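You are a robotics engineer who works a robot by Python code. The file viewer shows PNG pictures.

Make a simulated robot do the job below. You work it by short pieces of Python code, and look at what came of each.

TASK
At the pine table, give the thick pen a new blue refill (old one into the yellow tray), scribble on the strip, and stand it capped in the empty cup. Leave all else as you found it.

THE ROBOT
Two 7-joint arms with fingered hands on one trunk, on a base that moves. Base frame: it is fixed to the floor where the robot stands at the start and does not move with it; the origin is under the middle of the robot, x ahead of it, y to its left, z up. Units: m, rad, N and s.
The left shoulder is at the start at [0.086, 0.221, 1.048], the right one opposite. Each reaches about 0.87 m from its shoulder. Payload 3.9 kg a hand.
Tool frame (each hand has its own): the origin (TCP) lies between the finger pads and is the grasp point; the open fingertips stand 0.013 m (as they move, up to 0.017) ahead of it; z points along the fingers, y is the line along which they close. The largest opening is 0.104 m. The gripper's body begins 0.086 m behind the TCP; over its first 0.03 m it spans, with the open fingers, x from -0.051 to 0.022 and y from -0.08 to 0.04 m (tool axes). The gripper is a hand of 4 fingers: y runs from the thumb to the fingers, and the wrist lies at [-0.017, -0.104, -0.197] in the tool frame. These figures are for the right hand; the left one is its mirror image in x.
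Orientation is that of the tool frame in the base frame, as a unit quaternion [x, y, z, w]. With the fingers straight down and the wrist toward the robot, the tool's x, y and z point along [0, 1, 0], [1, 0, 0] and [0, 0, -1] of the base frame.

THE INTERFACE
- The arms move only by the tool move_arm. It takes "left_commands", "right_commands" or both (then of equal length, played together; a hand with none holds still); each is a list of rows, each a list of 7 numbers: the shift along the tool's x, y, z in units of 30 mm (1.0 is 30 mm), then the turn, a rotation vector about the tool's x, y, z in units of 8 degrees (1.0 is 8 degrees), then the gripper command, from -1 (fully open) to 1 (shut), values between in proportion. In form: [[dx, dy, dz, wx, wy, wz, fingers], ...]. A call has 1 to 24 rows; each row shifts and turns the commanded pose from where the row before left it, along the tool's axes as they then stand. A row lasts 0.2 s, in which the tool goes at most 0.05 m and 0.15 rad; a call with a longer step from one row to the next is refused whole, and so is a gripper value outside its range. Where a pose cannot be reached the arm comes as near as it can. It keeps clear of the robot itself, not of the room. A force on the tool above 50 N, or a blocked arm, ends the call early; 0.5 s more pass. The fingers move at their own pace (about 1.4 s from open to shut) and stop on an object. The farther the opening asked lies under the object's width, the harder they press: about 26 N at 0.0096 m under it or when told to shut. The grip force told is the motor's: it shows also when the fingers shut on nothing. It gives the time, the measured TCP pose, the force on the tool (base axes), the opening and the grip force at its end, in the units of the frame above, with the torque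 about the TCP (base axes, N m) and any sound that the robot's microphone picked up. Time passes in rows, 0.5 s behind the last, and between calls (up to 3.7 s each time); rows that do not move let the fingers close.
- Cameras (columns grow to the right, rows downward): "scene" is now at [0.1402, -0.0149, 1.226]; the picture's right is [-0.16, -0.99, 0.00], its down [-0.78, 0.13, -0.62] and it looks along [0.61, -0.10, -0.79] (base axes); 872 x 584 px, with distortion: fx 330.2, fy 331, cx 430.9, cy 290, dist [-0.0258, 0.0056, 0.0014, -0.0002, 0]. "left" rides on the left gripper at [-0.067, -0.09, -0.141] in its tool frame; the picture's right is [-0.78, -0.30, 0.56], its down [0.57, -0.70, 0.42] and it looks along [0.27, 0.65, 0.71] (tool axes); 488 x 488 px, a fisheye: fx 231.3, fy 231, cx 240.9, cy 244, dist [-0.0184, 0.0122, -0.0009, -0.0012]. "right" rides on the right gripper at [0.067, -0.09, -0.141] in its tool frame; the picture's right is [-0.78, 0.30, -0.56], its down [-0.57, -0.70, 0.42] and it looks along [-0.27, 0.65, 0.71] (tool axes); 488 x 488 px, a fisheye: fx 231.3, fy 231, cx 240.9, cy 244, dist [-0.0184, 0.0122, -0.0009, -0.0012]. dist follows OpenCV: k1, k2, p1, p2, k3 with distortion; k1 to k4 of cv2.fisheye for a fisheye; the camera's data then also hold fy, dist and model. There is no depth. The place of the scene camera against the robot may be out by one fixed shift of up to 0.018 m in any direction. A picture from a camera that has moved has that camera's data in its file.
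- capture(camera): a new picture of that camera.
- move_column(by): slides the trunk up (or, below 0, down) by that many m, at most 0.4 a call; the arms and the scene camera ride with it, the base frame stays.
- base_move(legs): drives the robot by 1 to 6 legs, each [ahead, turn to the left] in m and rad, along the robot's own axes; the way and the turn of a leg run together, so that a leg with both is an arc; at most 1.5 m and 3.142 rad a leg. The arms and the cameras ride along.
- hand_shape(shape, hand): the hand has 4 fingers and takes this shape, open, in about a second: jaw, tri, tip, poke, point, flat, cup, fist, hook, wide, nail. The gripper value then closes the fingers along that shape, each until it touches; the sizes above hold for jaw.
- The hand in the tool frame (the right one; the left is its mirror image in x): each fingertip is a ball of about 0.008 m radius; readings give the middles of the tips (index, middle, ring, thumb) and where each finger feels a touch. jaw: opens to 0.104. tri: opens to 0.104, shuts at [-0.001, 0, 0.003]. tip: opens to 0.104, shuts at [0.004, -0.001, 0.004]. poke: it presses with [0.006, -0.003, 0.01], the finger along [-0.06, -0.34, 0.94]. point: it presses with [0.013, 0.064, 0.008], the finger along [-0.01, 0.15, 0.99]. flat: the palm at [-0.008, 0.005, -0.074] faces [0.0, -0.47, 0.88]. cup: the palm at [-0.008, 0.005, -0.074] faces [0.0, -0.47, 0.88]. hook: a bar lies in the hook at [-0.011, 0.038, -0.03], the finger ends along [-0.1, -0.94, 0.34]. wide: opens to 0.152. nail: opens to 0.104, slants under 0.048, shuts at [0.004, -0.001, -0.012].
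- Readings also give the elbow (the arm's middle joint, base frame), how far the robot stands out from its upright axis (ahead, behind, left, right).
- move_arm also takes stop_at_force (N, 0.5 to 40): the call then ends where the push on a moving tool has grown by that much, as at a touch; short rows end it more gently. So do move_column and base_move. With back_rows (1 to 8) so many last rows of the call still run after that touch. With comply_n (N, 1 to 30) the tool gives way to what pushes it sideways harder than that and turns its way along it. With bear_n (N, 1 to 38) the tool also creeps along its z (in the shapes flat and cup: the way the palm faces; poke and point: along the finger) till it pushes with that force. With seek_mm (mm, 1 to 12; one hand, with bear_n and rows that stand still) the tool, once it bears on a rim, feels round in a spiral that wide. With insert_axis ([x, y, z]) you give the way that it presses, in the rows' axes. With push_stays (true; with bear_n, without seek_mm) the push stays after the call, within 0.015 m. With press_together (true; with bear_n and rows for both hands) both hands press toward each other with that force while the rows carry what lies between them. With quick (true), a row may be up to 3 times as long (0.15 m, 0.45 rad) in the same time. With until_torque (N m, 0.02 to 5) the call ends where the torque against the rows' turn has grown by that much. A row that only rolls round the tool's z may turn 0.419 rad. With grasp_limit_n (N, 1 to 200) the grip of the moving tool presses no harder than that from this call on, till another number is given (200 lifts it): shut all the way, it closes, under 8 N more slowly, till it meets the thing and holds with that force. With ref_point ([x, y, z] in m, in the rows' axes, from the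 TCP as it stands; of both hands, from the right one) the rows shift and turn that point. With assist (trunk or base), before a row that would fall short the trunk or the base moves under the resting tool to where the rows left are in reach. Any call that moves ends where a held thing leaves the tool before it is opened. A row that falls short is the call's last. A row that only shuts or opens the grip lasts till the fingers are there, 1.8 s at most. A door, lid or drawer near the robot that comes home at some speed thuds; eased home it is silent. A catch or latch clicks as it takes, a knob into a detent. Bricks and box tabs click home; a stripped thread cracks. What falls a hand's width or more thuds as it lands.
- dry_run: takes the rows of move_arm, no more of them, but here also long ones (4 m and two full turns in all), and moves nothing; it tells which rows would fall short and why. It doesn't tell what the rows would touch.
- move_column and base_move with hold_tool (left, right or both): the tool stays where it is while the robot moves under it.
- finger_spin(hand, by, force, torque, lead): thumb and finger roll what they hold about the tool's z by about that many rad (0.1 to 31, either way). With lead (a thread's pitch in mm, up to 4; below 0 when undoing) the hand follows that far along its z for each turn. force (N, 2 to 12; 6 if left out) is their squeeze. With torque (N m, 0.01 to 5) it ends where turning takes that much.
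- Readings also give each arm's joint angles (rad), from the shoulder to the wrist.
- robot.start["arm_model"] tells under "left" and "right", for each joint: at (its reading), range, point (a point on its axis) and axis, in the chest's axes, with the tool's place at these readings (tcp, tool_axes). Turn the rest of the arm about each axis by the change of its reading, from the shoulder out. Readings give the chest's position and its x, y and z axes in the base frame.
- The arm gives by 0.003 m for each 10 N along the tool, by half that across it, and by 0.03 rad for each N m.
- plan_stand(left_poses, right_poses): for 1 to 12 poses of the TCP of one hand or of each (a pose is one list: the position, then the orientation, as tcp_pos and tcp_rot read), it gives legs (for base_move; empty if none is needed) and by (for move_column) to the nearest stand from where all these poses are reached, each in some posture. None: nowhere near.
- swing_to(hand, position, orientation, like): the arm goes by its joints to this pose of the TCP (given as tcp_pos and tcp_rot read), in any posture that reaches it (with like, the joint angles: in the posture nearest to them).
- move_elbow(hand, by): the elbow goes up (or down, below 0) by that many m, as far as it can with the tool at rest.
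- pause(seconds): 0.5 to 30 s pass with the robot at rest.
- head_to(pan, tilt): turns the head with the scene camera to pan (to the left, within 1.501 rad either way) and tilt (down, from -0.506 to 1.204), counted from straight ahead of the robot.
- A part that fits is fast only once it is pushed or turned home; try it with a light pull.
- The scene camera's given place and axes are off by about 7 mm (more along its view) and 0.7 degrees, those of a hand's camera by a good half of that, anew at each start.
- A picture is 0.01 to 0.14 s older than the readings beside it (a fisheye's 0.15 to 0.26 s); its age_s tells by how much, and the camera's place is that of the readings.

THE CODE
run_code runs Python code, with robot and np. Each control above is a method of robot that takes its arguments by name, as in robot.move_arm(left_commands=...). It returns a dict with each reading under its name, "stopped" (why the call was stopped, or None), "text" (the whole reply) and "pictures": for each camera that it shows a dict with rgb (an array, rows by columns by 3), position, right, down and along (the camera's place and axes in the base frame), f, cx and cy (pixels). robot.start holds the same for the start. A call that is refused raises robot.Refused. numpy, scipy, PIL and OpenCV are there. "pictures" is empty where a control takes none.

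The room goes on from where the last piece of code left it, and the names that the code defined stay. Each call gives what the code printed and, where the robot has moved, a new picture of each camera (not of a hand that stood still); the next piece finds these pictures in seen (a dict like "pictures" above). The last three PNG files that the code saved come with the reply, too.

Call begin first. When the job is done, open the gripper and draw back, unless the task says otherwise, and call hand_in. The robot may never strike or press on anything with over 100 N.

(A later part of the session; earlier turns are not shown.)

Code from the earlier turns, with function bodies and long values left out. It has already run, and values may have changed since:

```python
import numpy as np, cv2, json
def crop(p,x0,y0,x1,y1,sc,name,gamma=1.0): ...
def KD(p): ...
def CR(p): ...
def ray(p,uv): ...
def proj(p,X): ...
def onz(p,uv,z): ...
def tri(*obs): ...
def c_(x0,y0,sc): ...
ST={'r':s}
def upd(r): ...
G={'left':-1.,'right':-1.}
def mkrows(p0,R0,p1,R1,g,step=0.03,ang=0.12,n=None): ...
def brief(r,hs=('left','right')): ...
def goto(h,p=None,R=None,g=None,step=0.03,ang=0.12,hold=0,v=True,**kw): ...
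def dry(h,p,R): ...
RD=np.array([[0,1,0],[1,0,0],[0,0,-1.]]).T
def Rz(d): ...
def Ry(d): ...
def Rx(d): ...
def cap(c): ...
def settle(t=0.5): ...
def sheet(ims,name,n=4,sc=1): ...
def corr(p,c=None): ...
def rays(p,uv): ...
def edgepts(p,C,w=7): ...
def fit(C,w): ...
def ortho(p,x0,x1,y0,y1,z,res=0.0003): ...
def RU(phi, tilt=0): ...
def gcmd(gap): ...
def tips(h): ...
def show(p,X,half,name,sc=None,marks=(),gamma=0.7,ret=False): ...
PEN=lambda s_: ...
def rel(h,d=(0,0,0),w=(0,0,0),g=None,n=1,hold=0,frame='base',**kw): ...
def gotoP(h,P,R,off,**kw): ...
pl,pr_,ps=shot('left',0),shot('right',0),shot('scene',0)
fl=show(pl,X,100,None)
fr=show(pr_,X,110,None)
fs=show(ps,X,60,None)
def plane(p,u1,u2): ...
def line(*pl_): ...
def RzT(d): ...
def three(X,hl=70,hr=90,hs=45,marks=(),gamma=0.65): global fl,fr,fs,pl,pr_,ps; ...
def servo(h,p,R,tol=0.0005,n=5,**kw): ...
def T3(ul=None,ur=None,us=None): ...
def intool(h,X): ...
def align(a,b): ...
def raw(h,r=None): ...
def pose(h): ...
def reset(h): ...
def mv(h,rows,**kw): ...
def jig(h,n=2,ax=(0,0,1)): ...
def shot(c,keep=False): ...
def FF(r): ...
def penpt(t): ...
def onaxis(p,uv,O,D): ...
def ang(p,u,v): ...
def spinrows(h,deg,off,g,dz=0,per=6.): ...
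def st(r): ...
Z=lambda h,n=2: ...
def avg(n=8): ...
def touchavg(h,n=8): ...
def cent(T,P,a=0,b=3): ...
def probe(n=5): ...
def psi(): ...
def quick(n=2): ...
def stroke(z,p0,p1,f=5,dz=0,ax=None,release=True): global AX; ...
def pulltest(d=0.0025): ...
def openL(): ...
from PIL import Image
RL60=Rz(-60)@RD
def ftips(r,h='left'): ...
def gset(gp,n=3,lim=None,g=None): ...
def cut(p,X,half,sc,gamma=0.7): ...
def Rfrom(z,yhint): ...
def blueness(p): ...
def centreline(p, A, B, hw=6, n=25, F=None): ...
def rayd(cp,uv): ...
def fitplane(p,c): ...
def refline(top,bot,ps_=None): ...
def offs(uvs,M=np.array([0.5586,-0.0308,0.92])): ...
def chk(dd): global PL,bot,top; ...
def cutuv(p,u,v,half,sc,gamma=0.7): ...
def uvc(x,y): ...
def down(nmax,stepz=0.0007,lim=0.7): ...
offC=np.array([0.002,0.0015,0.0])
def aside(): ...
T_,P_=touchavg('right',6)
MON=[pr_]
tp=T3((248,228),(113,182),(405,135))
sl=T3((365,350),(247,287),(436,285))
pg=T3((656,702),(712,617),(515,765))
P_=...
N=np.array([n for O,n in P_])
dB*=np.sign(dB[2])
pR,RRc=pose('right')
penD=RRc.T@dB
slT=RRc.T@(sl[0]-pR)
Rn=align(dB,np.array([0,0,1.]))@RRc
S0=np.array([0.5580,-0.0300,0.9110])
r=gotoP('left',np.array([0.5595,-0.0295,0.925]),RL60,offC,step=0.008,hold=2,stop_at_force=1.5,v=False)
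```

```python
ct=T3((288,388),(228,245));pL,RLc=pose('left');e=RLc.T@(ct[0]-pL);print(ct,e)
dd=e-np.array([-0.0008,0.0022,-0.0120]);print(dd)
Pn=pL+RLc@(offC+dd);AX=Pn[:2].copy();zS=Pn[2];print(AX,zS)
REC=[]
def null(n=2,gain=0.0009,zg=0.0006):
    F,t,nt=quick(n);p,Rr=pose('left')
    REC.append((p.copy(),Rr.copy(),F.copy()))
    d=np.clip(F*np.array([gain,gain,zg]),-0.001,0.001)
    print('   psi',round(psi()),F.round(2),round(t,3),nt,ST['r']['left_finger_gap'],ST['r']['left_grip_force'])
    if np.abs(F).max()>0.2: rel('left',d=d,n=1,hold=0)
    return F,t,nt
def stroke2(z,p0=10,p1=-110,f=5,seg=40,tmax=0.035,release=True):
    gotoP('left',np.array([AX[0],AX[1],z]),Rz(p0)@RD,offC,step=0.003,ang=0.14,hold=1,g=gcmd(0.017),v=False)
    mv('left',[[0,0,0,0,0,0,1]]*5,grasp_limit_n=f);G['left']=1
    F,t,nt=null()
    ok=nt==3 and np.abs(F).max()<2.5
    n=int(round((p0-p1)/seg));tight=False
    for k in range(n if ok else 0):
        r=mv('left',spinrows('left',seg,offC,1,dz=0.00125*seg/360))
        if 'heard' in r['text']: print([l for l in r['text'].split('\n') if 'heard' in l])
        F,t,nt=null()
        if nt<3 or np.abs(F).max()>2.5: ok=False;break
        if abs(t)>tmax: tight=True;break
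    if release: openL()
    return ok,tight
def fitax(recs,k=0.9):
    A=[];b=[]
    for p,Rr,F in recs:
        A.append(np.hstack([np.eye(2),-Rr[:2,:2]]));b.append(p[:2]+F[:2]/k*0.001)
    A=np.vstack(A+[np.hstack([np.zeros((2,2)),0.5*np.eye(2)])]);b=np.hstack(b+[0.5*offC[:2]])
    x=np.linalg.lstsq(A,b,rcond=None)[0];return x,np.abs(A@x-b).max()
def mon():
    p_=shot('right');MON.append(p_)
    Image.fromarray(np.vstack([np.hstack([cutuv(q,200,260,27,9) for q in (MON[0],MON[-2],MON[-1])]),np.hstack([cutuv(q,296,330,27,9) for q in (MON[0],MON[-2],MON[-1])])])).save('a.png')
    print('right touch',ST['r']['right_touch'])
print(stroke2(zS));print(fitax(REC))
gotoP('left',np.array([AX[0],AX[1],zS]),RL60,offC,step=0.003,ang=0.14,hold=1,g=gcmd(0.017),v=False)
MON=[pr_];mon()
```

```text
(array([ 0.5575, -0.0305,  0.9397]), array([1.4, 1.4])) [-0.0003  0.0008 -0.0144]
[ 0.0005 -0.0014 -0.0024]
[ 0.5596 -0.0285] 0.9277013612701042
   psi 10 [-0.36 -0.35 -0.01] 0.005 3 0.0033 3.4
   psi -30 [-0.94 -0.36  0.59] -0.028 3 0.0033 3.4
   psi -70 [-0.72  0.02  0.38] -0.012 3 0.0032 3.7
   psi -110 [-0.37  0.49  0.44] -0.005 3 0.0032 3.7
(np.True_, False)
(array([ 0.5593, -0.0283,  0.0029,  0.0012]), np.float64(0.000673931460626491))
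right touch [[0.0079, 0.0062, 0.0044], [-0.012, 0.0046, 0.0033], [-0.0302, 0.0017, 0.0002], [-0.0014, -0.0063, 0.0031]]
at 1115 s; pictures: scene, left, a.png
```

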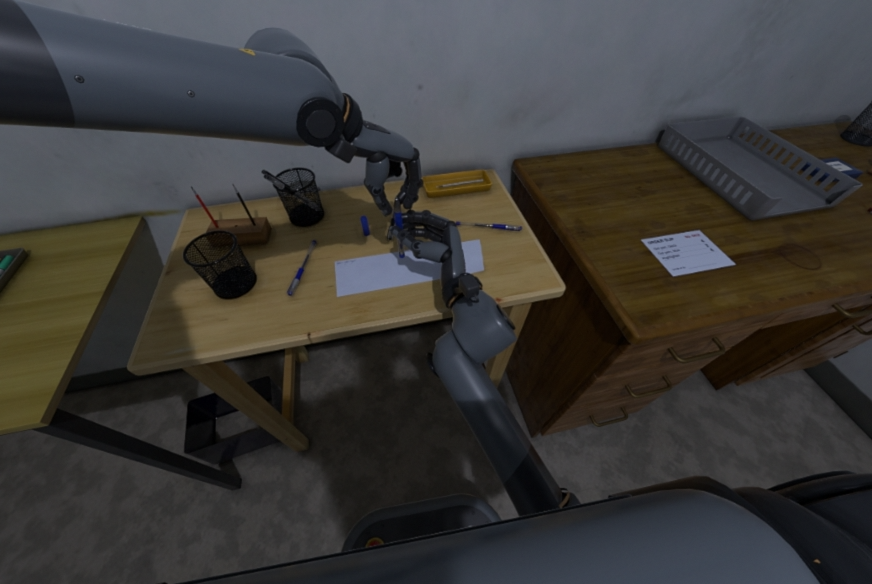

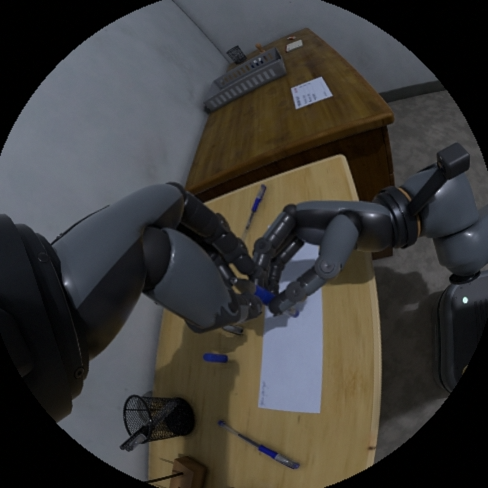

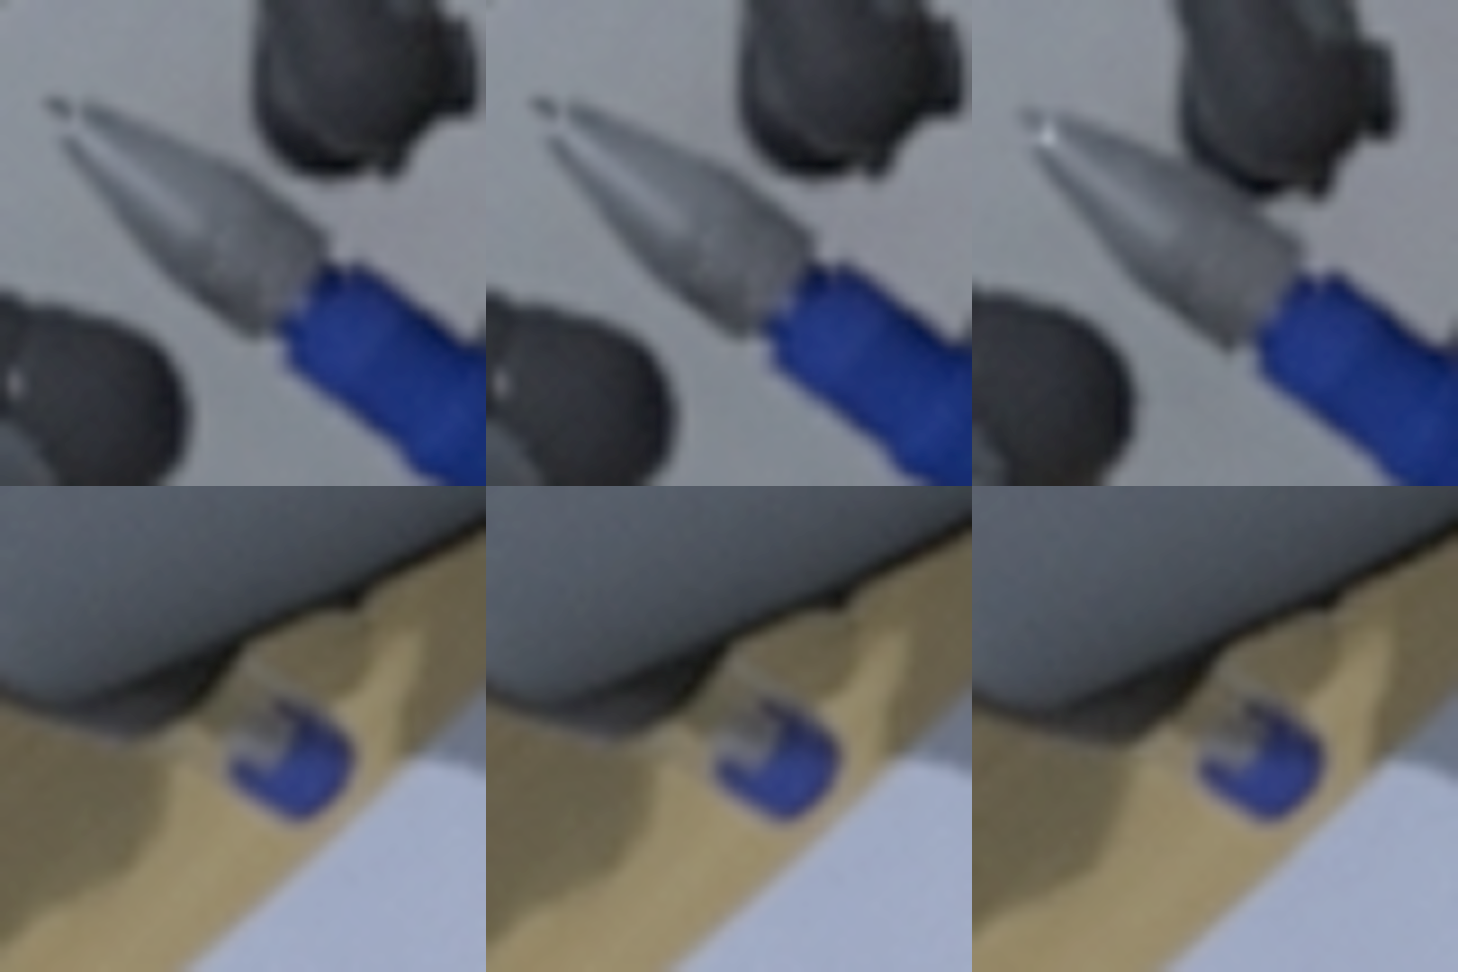

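```python
def plugpos(p_):
    B=blueness(p_)[315:350,285:318];w=np.clip(B-0.35,0,None);yy,xx=np.mgrid[315:350,285:318]
    return np.array([(w*xx).sum(),(w*yy).sum()])/w.sum()
def refit():
    global AX,offC
    x,e=fitax(REC[-8:]);AX=x[:2];offC=np.array([x[2],x[3],0]);print('  AX',AX.round(4),'offC',offC.round(4),round(e,4))
print(plugpos(MON[0]),plugpos(MON[-1]))
for k in range(3):
    refit();zS-=0.0005
    ok,tight=stroke2(zS);print('stroke',ok,tight,plugpos(shot('right')))
    if not ok or tight:break
gotoP('left',np.array([AX[0],AX[1],zS]),RL60,offC,step=0.003,ang=0.14,hold=1,g=gcmd(0.017),v=False)
mon()
```

```text
[302.048  334.7663] [301.9115 334.8649]
  AX [ 0.5593 -0.0283] offC [0.0029 0.0012 0.    ] 0.0007
   psi 10 [ 0.06 -0.17  0.85] 0.0 3 0.0001 3.1
   psi -30 [-0.58  0.48  0.68] -0.02 3 0.0002 3.4
   psi -70 [ 0.22  0.22 -0.34] -0.01 3 0.0005 3.6
   psi -110 [ 0.5  -0.17  0.65] -0.018 3 0.0008 3.5
stroke True False [302.5568 334.2322]
  AX [ 0.559  -0.0281] offC [0.0028 0.0009 0.    ] 0.0008
   psi 10 [-0.8 -0.3  0.1] -0.018 3 0.0007 4.9
   psi -30 [-0.12 -0.22  0.57] -0.008 3 0.0 3.2
   psi -70 [-0.   -0.16 -0.12] -0.005 3 0.0 3.1
   psi -110 [ 0.2   0.22 -0.08] -0.012 3 0.0009 3.5
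stroke True False [302.8861 333.9251]
  AX [ 0.5589 -0.0278] offC [0.003 0.001 0.   ] 0.0013
   psi 10 [-0.71 -0.09 -0.05] -0.005 3 0.0031 5.4
   psi -30 [-0.68  0.16 -0.24] -0.005 3 0.0029 4.4
   psi -70 [1.17 0.25 0.12] -0.008 3 0.0022 3.8
   psi -110 [0.62 0.28 0.49] -0.01 3 0.0012 3.7
stroke True False [302.9581 334.382 ]
right touch [[0.0079, 0.0077, 0.0042], [-0.0104, 0.0048, 0.0043], [-0.0298, 0.0021, -0.0004], [-0.0019, -0.0058, 0.0025]]
at 1170 s; pictures: scene, a.png
```

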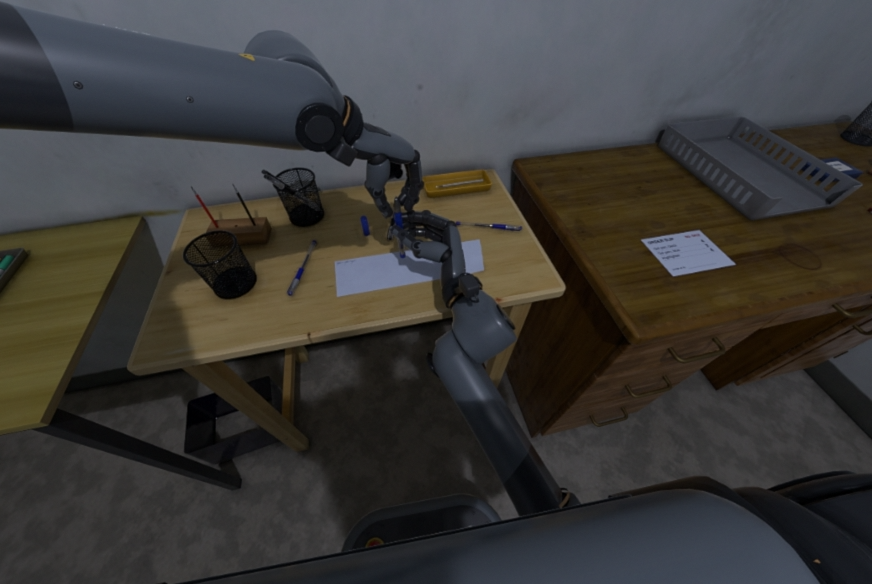

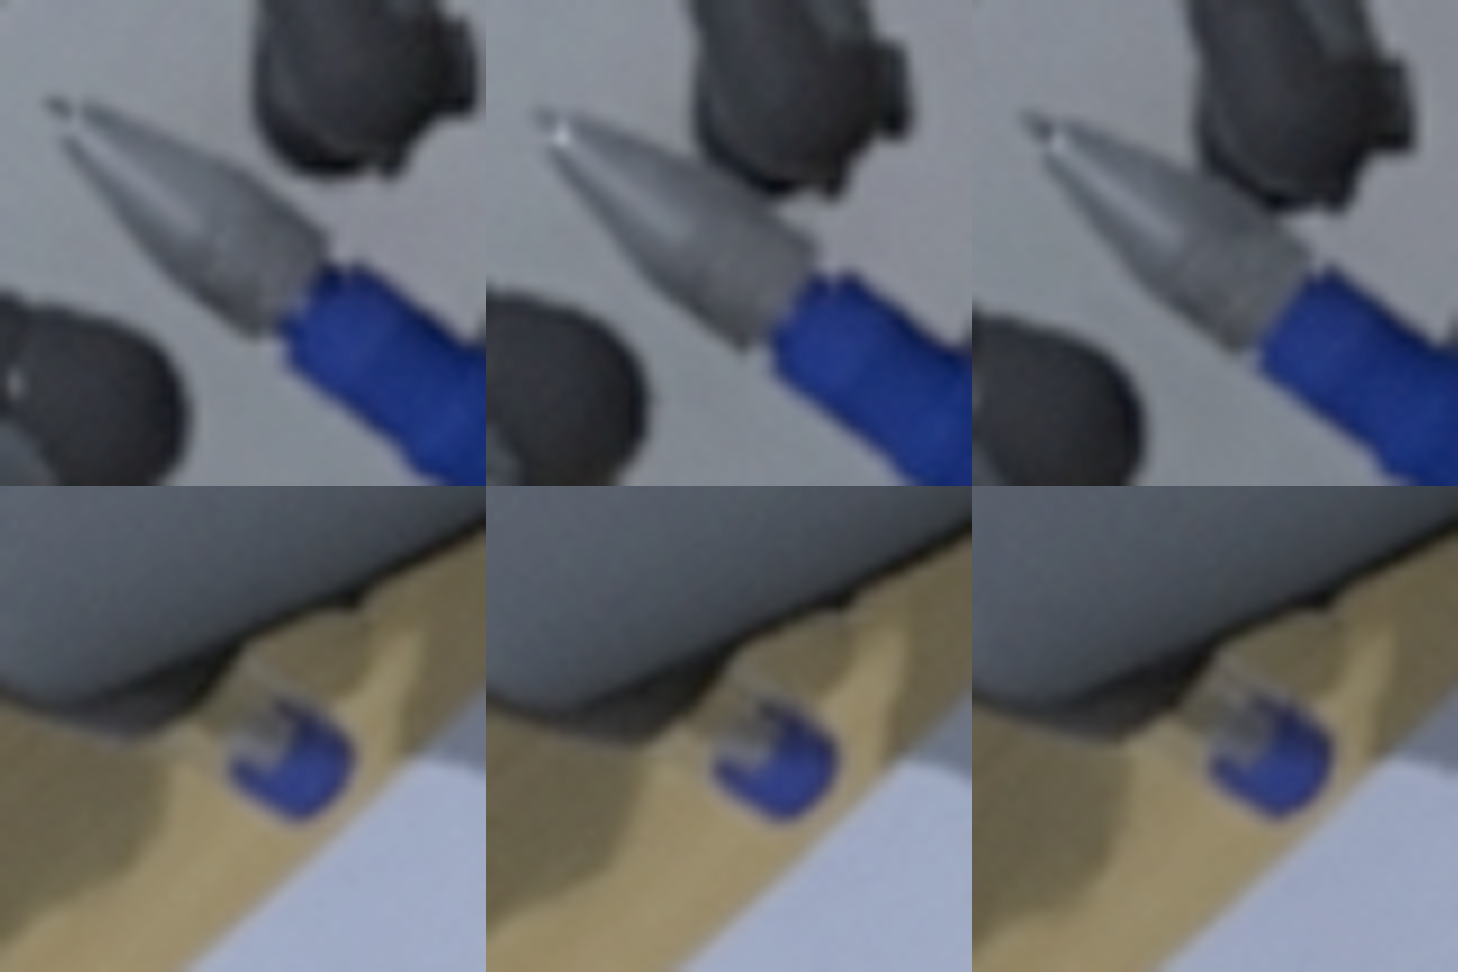

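```python
for k in range(3):
    refit();zS-=0.0004
    ok,tight=stroke2(zS,tmax=0.028);print('stroke',ok,tight,plugpos(shot('right')))
    if not ok or tight:break
gotoP('left',np.array([AX[0],AX[1],zS]),RL60,offC,step=0.003,ang=0.14,hold=1,g=gcmd(0.017),v=False)
mon()
```

```text
AX [ 0.5591 -0.0285] offC [0.0031 0.0018 0.    ] 0.001
   psi 10 [-0.66  0.16 -0.06] 0.008 3 0.0018 3.4
   psi -30 [-0.56 -0.02  0.05] -0.012 3 0.0024 4.3
   psi -70 [0.01 0.26 0.42] 0.002 3 0.0016 4.7
   psi -110 [-0.02  0.52 -0.07] -0.005 3 0.0025 5.0
stroke True False [302.7332 333.7507]
  AX [ 0.5588 -0.0288] offC [0.0031 0.0023 0.    ] 0.0013
   psi 10 [-0.24 -0.07  0.57] 0.005 3 0.001 3.3
   psi -30 [0.45 0.14 0.1 ] 0.01 3 0.0018 5.0
   psi -70 [ 0.49 -0.15  0.  ] 0.002 3 0.0033 4.7
   psi -110 [ 0.13 -0.15  0.17] -0.023 3 0.0006 3.7
stroke True False [302.1937 334.7439]
  AX [ 0.5589 -0.0287] offC [0.0033 0.0023 0.    ] 0.0011
   psi 10 [0.86 0.32 0.21] 0.01 3 0.0039 4.6
   psi -30 [-0.1  -0.14 -0.48] -0.015 3 0.004 3.8
   psi -70 [ 1.31 -0.19  0.78] -0.035 3 0.0019 3.7
stroke True True [301.8753 334.589 ]
right touch [[0.0083, 0.0065, 0.0034], [-0.0113, 0.005, 0.0042], [-0.0302, 0.0019, 0.0001], [-0.001, -0.0064, 0.0026]]
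at 1222 s; pictures: scene, a.png
```

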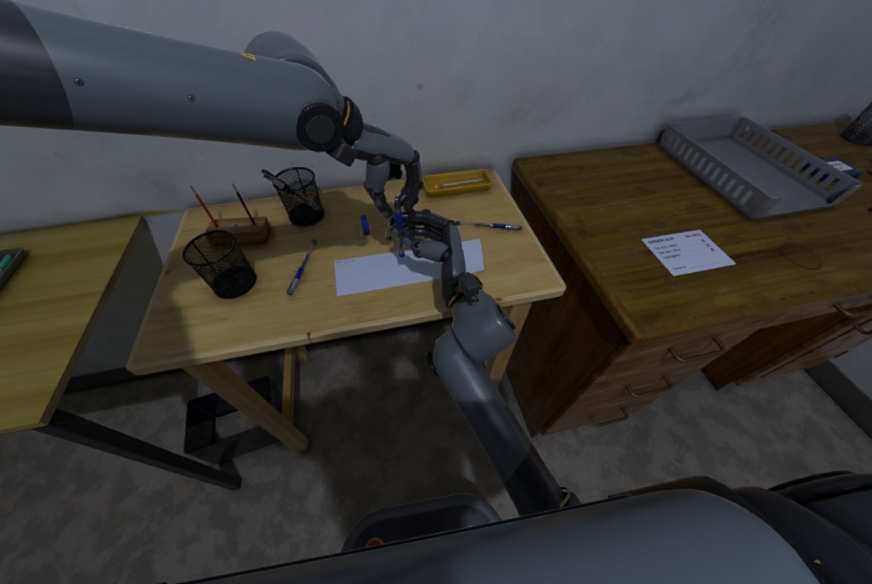

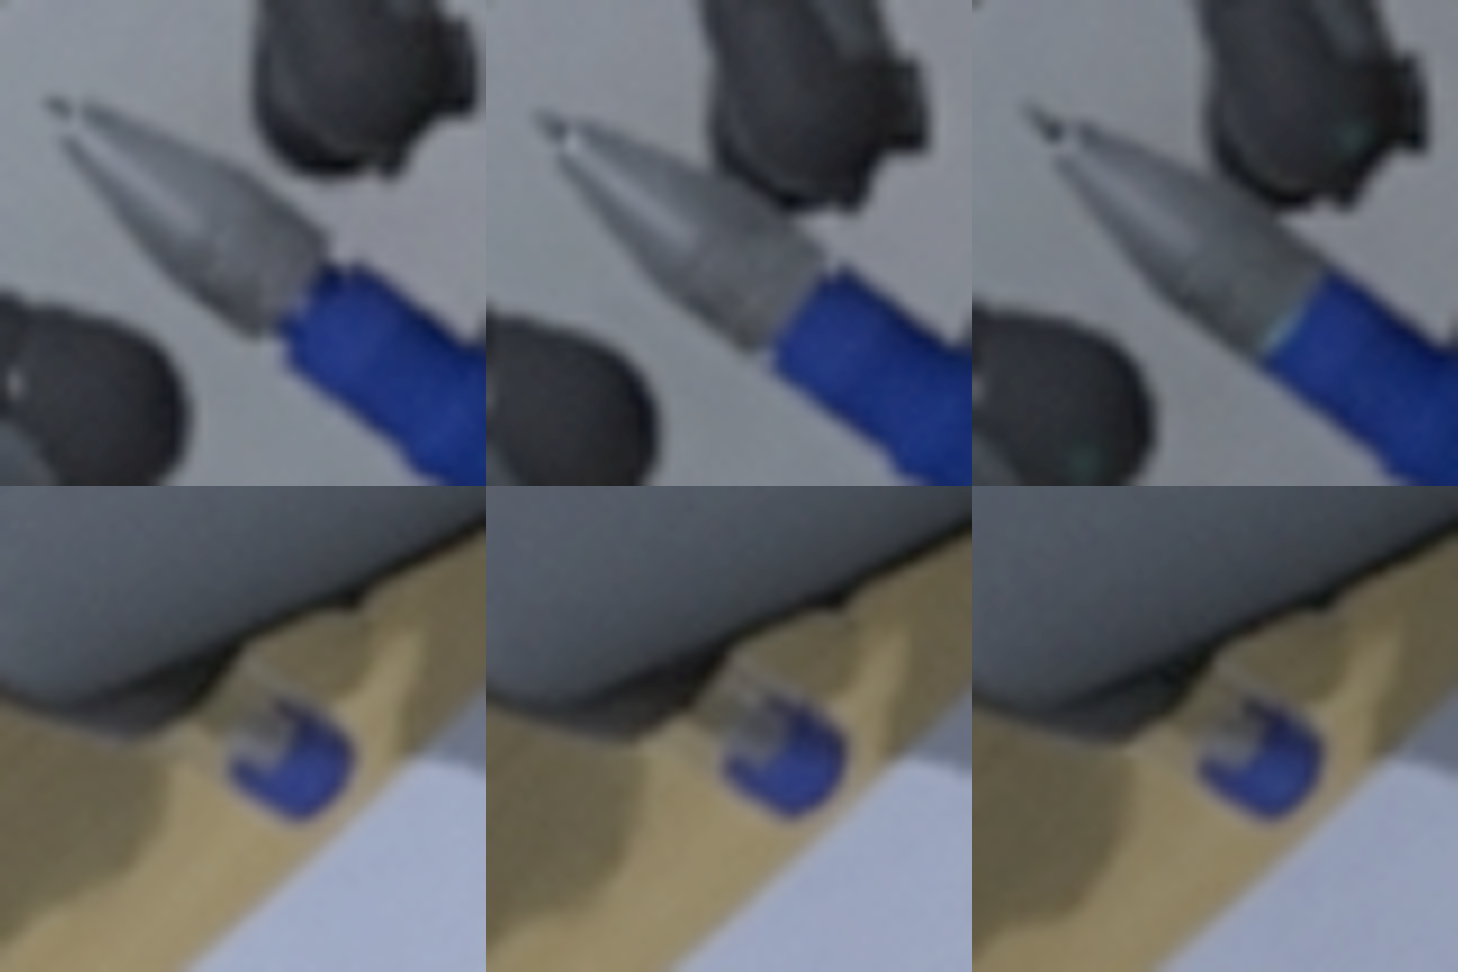

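```python
refit()
gotoP('left',np.array([AX[0],AX[1],zS-0.0003]),Rz(-25)@RD,offC,step=0.003,ang=0.14,hold=1,g=gcmd(0.017),v=False)
mv('left',[[0,0,0,0,0,0,1]]*5,grasp_limit_n=5);G['left']=1
null();mv('left',[[0,0,0,0,0,0,1]]*3,grasp_limit_n=9);null(4)
for k in range(9):
    r=mv('left',spinrows('left',7,offC,1,dz=0.0,per=3.5))
    if 'heard' in r['text']: print([l for l in r['text'].split('\n') if 'heard' in l])
    F,t,nt=null(4);print('      ',np.round(ftips(ST['r'])[[0,1,3],:2].ravel()*1000,1))
    if nt<3 or abs(t)>0.045 or np.abs(F).max()>2.5:break
three(np.array([0.558,-0.030,0.922]),hl=30,hr=34,hs=20);print(plugpos(pr_))
```

```text
AX [ 0.5594 -0.0287] offC [0.0035 0.0019 0.    ] 0.0013
   psi -25 [ 0.6  -0.48  0.64] 0.01 3 0.0013 5.2
   psi -25 [ 0.39 -0.25  0.63] 0.003 3 0.0019 6.3
   psi -32 [-0.22 -0.16  1.1 ] -0.021 3 0.0016 8.9
       [-7.   5.9 10.6  7.7  0.3 -9.8]
   psi -39 [ 0.29  0.11 -0.19] -0.009 3 0.0019 8.7
       [-7.   5.9 10.6  7.7  0.3 -9.8]
   psi -46 [ 0.84 -0.07  0.55] -0.034 3 0.0016 6.5
       [ -6.9   7.5  11.1   7.3  -0.4 -10.4]
   psi -53 [-0.01 -0.33  0.5 ] -0.022 3 0.0013 6.7
       [ -6.9   7.5  11.1   7.3  -0.4 -10.4]
   psi -60 [-0.17  0.29  0.15] -0.021 3 0.0007 9.2
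       [-6.9  7.5 11.1  7.3 -1.4 -9.1]
   psi -67 [ 0.69  0.89 -0.79] -0.034 3 0.0008 9.0
       [-6.9  7.5 11.1  7.3 -1.4 -9.1]
   psi -74 [-0.24 -0.42  0.17] -0.046 3 0.0011 8.5
       [-6.9  7.5 10.8  6.6 -2.4 -8.1]
[302.444  335.1338]
at 1252 s; pictures: scene, left, a.png, b.png, c.png
```

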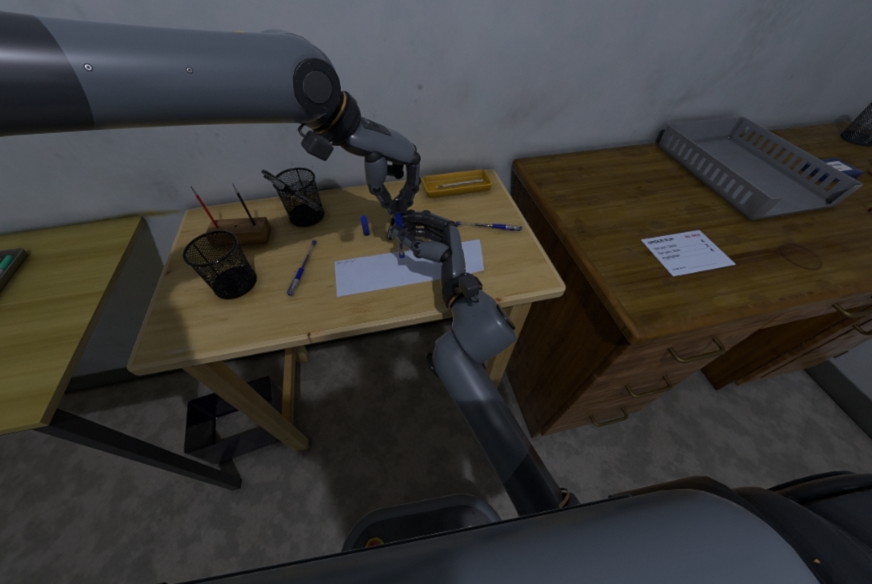

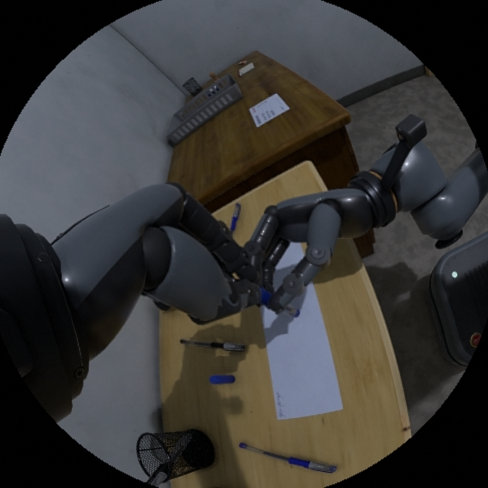

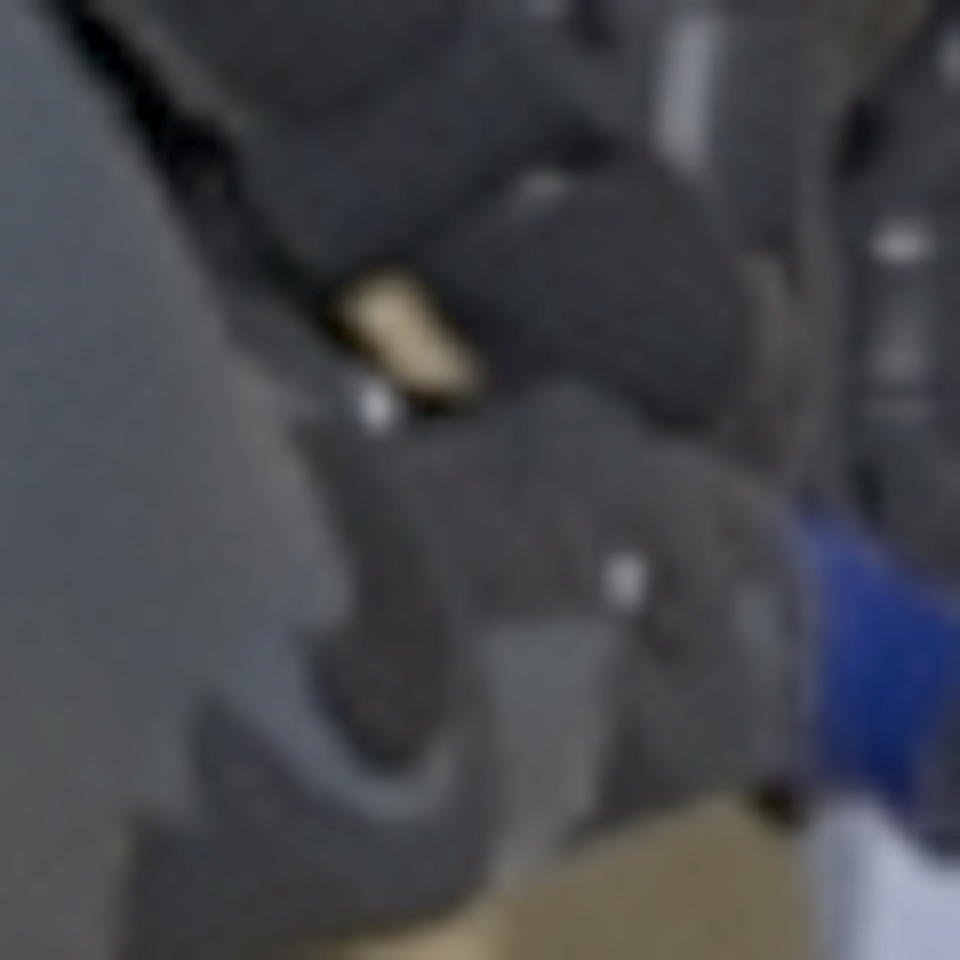

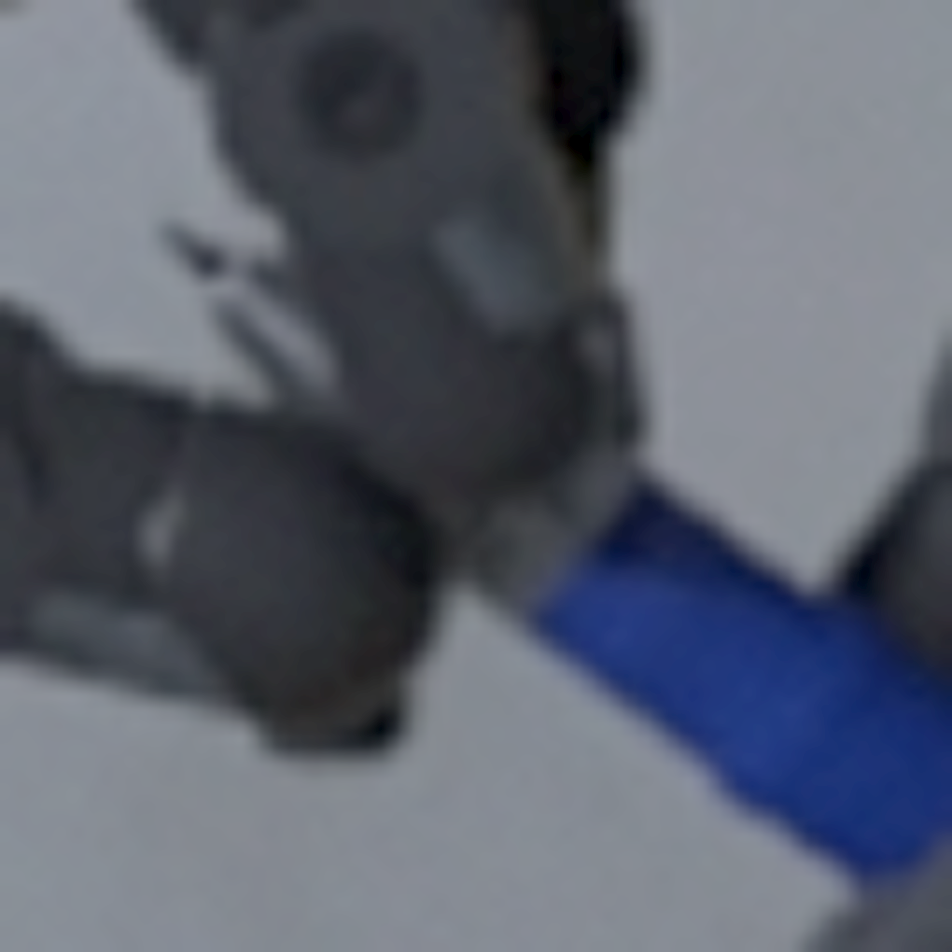

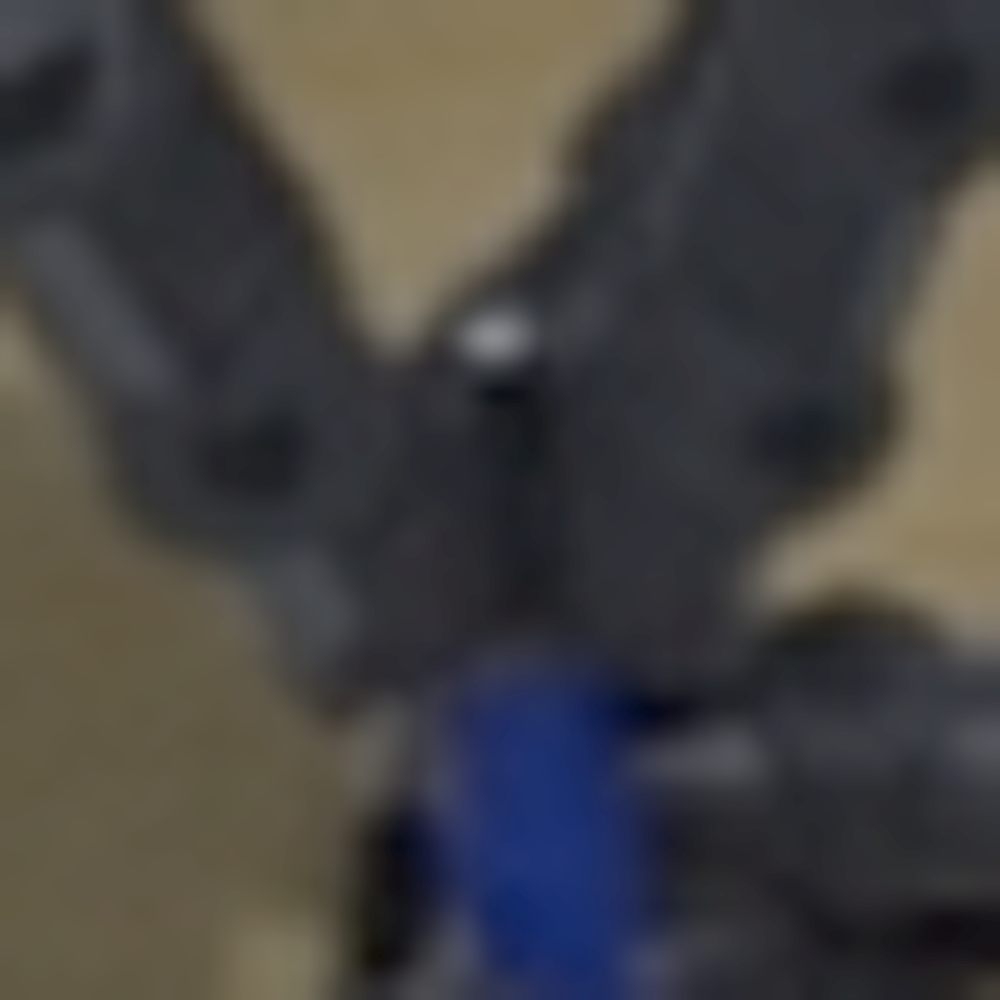

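```python
print('loaded',quick(8),ftips(ST['r'])[3])
r=mv('left',spinrows('left',6,offC,1,dz=0.0,per=3))
print('loaded+6',quick(8),ftips(ST['r'])[3],'heard' in r['text'])
r=mv('left',spinrows('left',-8,offC,1,dz=0.0,per=4))
mv('left',[[0,0,0,0,0,0,1]]*2,grasp_limit_n=5)
openL()
print('free',quick(8),plugpos(shot('right')))
mon()
```

```text
loaded (array([-0.3362,  0.4944,  0.2988]), np.float64(-0.034375), 3) [-0.0024 -0.0081  0.003 ]
loaded+6 (array([-0.5219, -0.0413,  0.1556]), np.float64(-0.04), 3) [-0.0024 -0.0081  0.003 ] False
free (array([0.0069, 0.0412, 0.0644]), np.float64(-0.0012499999999999994), 0) [301.9138 334.0561]
right touch [[0.0076, 0.006, 0.0041], [-0.0106, 0.0049, 0.0044], [-0.03, 0.0027, 0.0004], [0.0005, -0.0058, 0.0022]]
at 1268 s; pictures: scene, left, a.png
```

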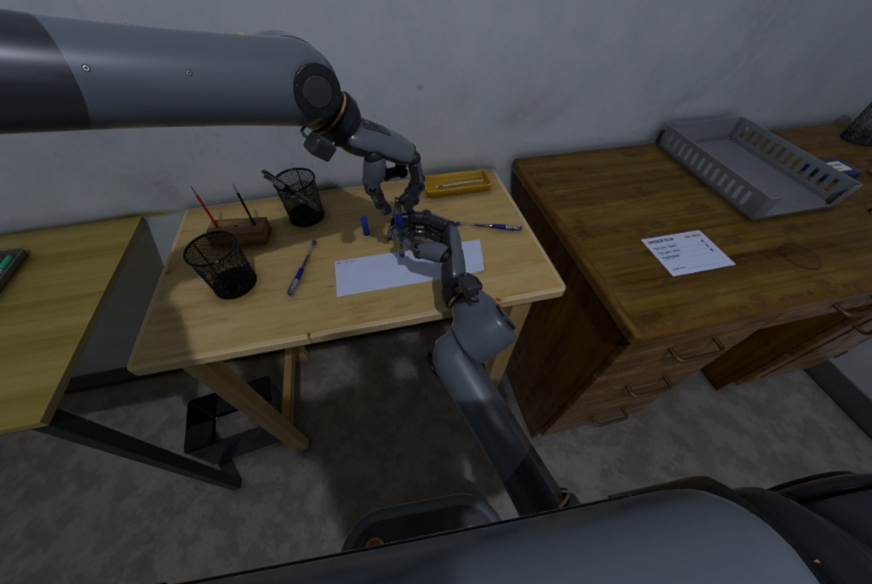

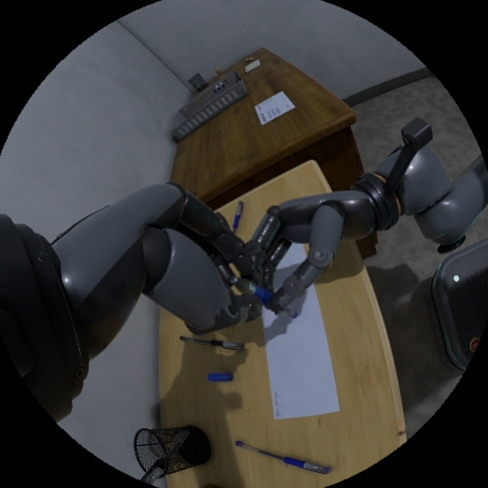

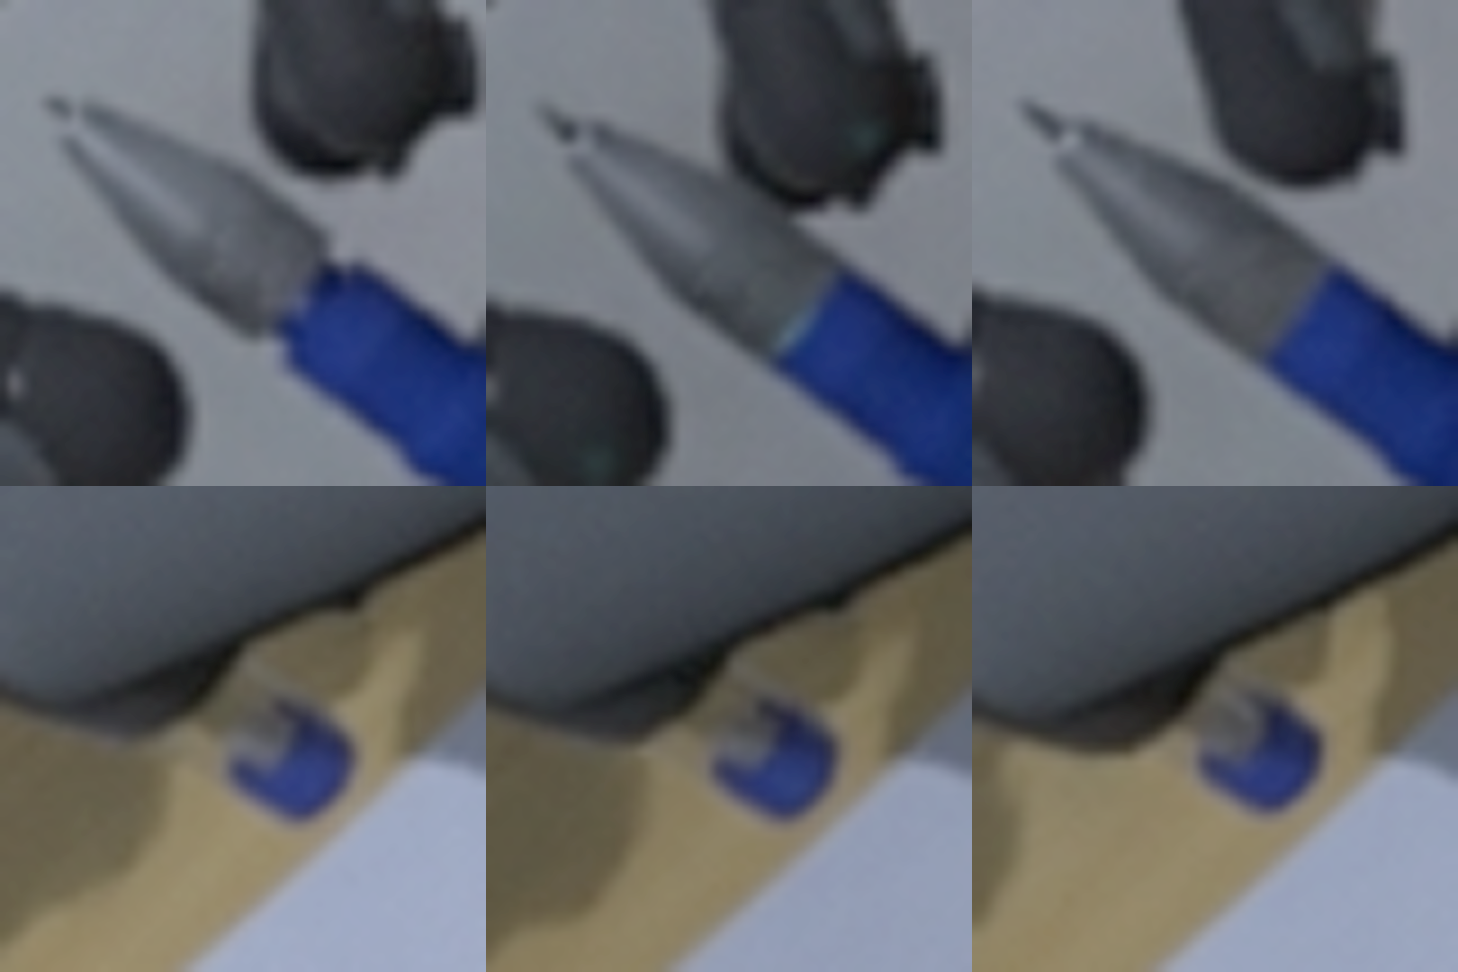

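```python
gotoP('left',np.array([AX[0],AX[1],zS-0.0008]),Rz(-35)@RD,offC,step=0.003,ang=0.14,hold=1,g=gcmd(0.017),v=False)
mv('left',[[0,0,0,0,0,0,1]]*5,grasp_limit_n=5);G['left']=1
null();null();mv('left',[[0,0,0,0,0,0,1]]*3,grasp_limit_n=11);null(3)
for k in range(6):
    r=mv('left',spinrows('left',7,offC,1,dz=0.0,per=3.5))
    if 'heard' in r['text']: print([l for l in r['text'].split('\n') if 'heard' in l])
    F,t,nt=null(5);tp_=ftips(ST['r']);print('      ',np.round(tp_[[0,1,3],:2].ravel()*1000,1))
    if nt<3 or abs(t)>0.047 or np.abs(F).max()>2.5 or tp_[3,0]<-0.0032:break
print('loaded',quick(6))
mv('left',[[0,0,0,0,0,0,1]]*2,grasp_limit_n=5)
openL()
print('free',quick(2),plugpos(shot('right')))
mon()
```

```text
psi -35 [0.18 0.42 0.11] -0.002 3 0.0034 3.3
   psi -35 [-0.03  0.32  0.36] -0.005 3 0.0033 3.2
   psi -35 [-0.36  0.6   0.61] 0.015 3 0.0016 11.2
   psi -42 [0.08 0.16 0.23] -0.012 3 0.0015 11.2
       [-7.   7.2 10.3  7.9 -0.6 -9.2]
   psi -49 [0.31 0.1  0.07] -0.034 3 0.0026 10.5
       [-7.   7.2 10.3  7.9  0.  -9.1]
   psi -56 [ 1.35 -0.5  -0.46] -0.036 3 0.0026 10.5
       [-7.   7.2 10.6  7.4  0.  -9.1]
   psi -63 [-0.03  0.62 -0.41] -0.057 3 0.0029 10.7
       [-7.   7.2 10.7  7.   0.1 -8.5]
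loaded (array([-0.7275,  0.44  ,  0.615 ]), np.float64(-0.0425), 3)
free (array([-0.1625, -0.1175,  0.235 ]), np.float64(-0.0225), 0) [302.539  334.7818]
right touch [[0.0073, 0.007, 0.0041], [-0.0109, 0.0042, 0.0043], [-0.0305, 0.0018, -0.0004], [0.0002, -0.0055, 0.0032]]
at 1299 s; pictures: scene, left, a.png
```

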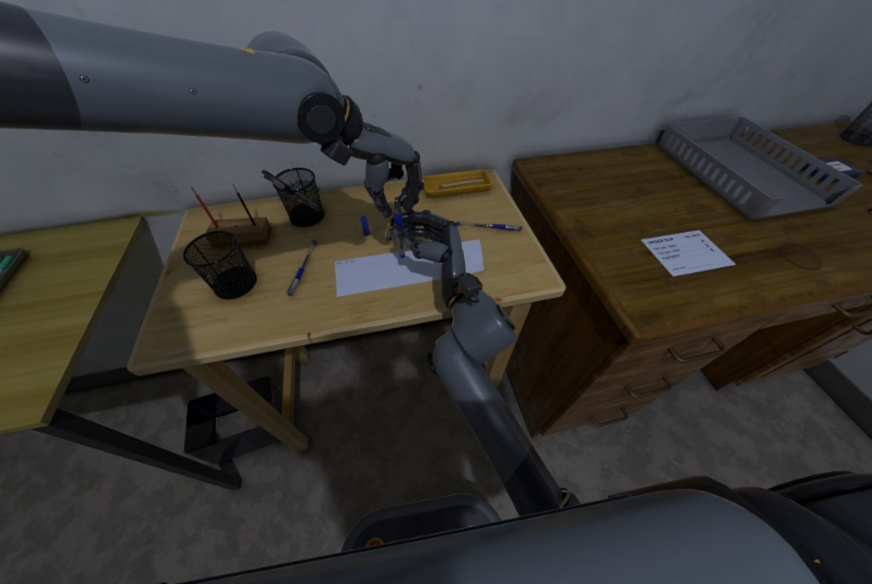

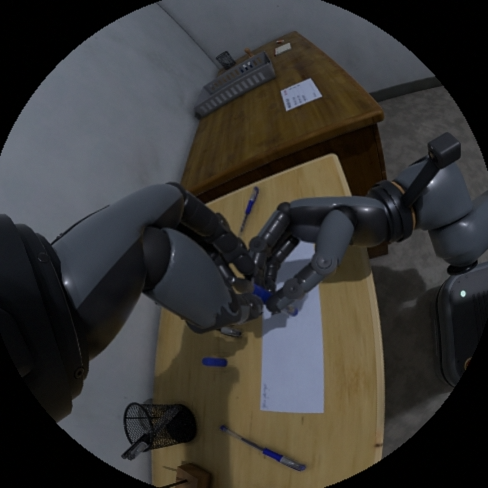

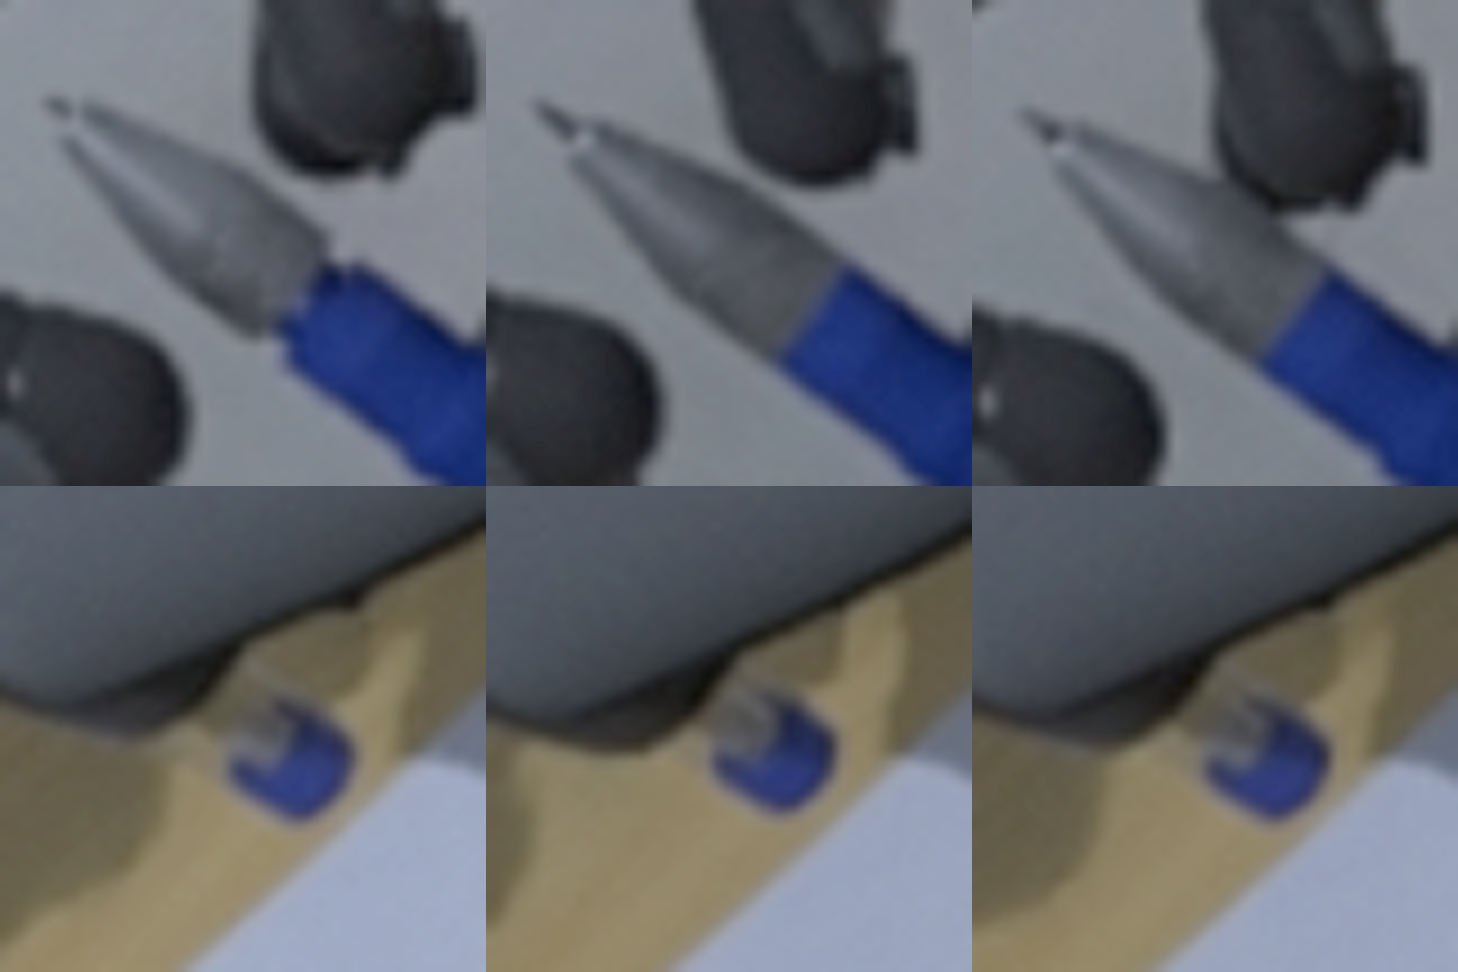

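```python
PENHOME=pose('right');RJ2=list(ST['r']['right_joint angles']);print(RJ2,ST['r']['right_elbow'])
aside();jig('left',1)
three(np.array([0.558,-0.030,0.875]),hl=80,hr=85,hs=42)
from scipy.spatial.transform import Rotation as Rot
def Rwrite(yaw,th):
    R0=np.column_stack([(0,0,-1),(0,1,0),(1,0,0)]).astype(float)
    R0=R0@align(penD,np.array([1.,0,0]))      # pen plumb, tip down
    u=R0@np.array([0,0.55,0.83]);u[2]=0;u/=np.linalg.norm(u)
    return Rz(yaw)@Rot.from_rotvec(np.cross([0,0,1],u)*np.radians(th)).as_matrix()@R0
tipT=slT+penD*0.030
def quat(Rm):return list(Rot.from_matrix(Rm).as_quat())
for yaw in (-30,0,30):
  for th in (25,35):
    Rw=Rwrite(yaw,th);pw=np.array([0.59,-0.05,0.746])-Rw@tipT
    print(yaw,th,'tcp',pw.round(3),'wrist',(pw+Rw@np.array([-0.017,-0.104,-0.197])).round(3),'cam',(pw+Rw@np.array([0.067,-0.09,-0.141])).round(3),'pen',(Rw@penD).round(2))
    rr=robot.plan_stand(right_poses=[list(pw)+quat(Rw)]);print('   ',rr['text'][:200].replace('\n',' | '))
```

```text
[-0.202, 0.01, -0.463, 1.977, -0.661, -0.103, 2.112] [0.0423, -0.2126, 0.7547]
-30 25 tcp [ 0.613 -0.047  0.799] wrist [ 0.435 -0.035  0.934] cam [ 0.436 -0.058  0.834] pen [-0.42 -0.02 -0.91]
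    legs: [] | by: 0.0
-30 35 tcp [ 0.622 -0.047  0.795] wrist [ 0.47  -0.033  0.957] cam [ 0.454 -0.057  0.86 ] pen [-0.57 -0.03 -0.82]
    legs: [] | by: 0.0
0 25 tcp [ 0.608 -0.036  0.799] wrist [ 0.448 -0.114  0.934] cam [ 0.461 -0.134  0.834] pen [-0.35 -0.23 -0.91]
    legs: [] | by: 0.0
0 35 tcp [ 0.616 -0.031  0.795] wrist [ 0.477 -0.095  0.957] cam [ 0.476 -0.124  0.86 ] pen [-0.48 -0.32 -0.82]
    legs: [] | by: 0.0
30 25 tcp [ 0.599 -0.029  0.799] wrist [ 0.499 -0.177  0.934] cam [ 0.52  -0.187  0.834] pen [-0.19 -0.38 -0.91]
    legs: [] | by: 0.0
30 35 tcp [ 0.603 -0.021  0.795] wrist [ 0.515 -0.146  0.957] cam [ 0.528 -0.171  0.86 ] pen [-0.26 -0.51 -0.82]
    legs: [] | by: 0.0
at 1304 s; pictures: scene, left, a.png, b.png, c.png
```

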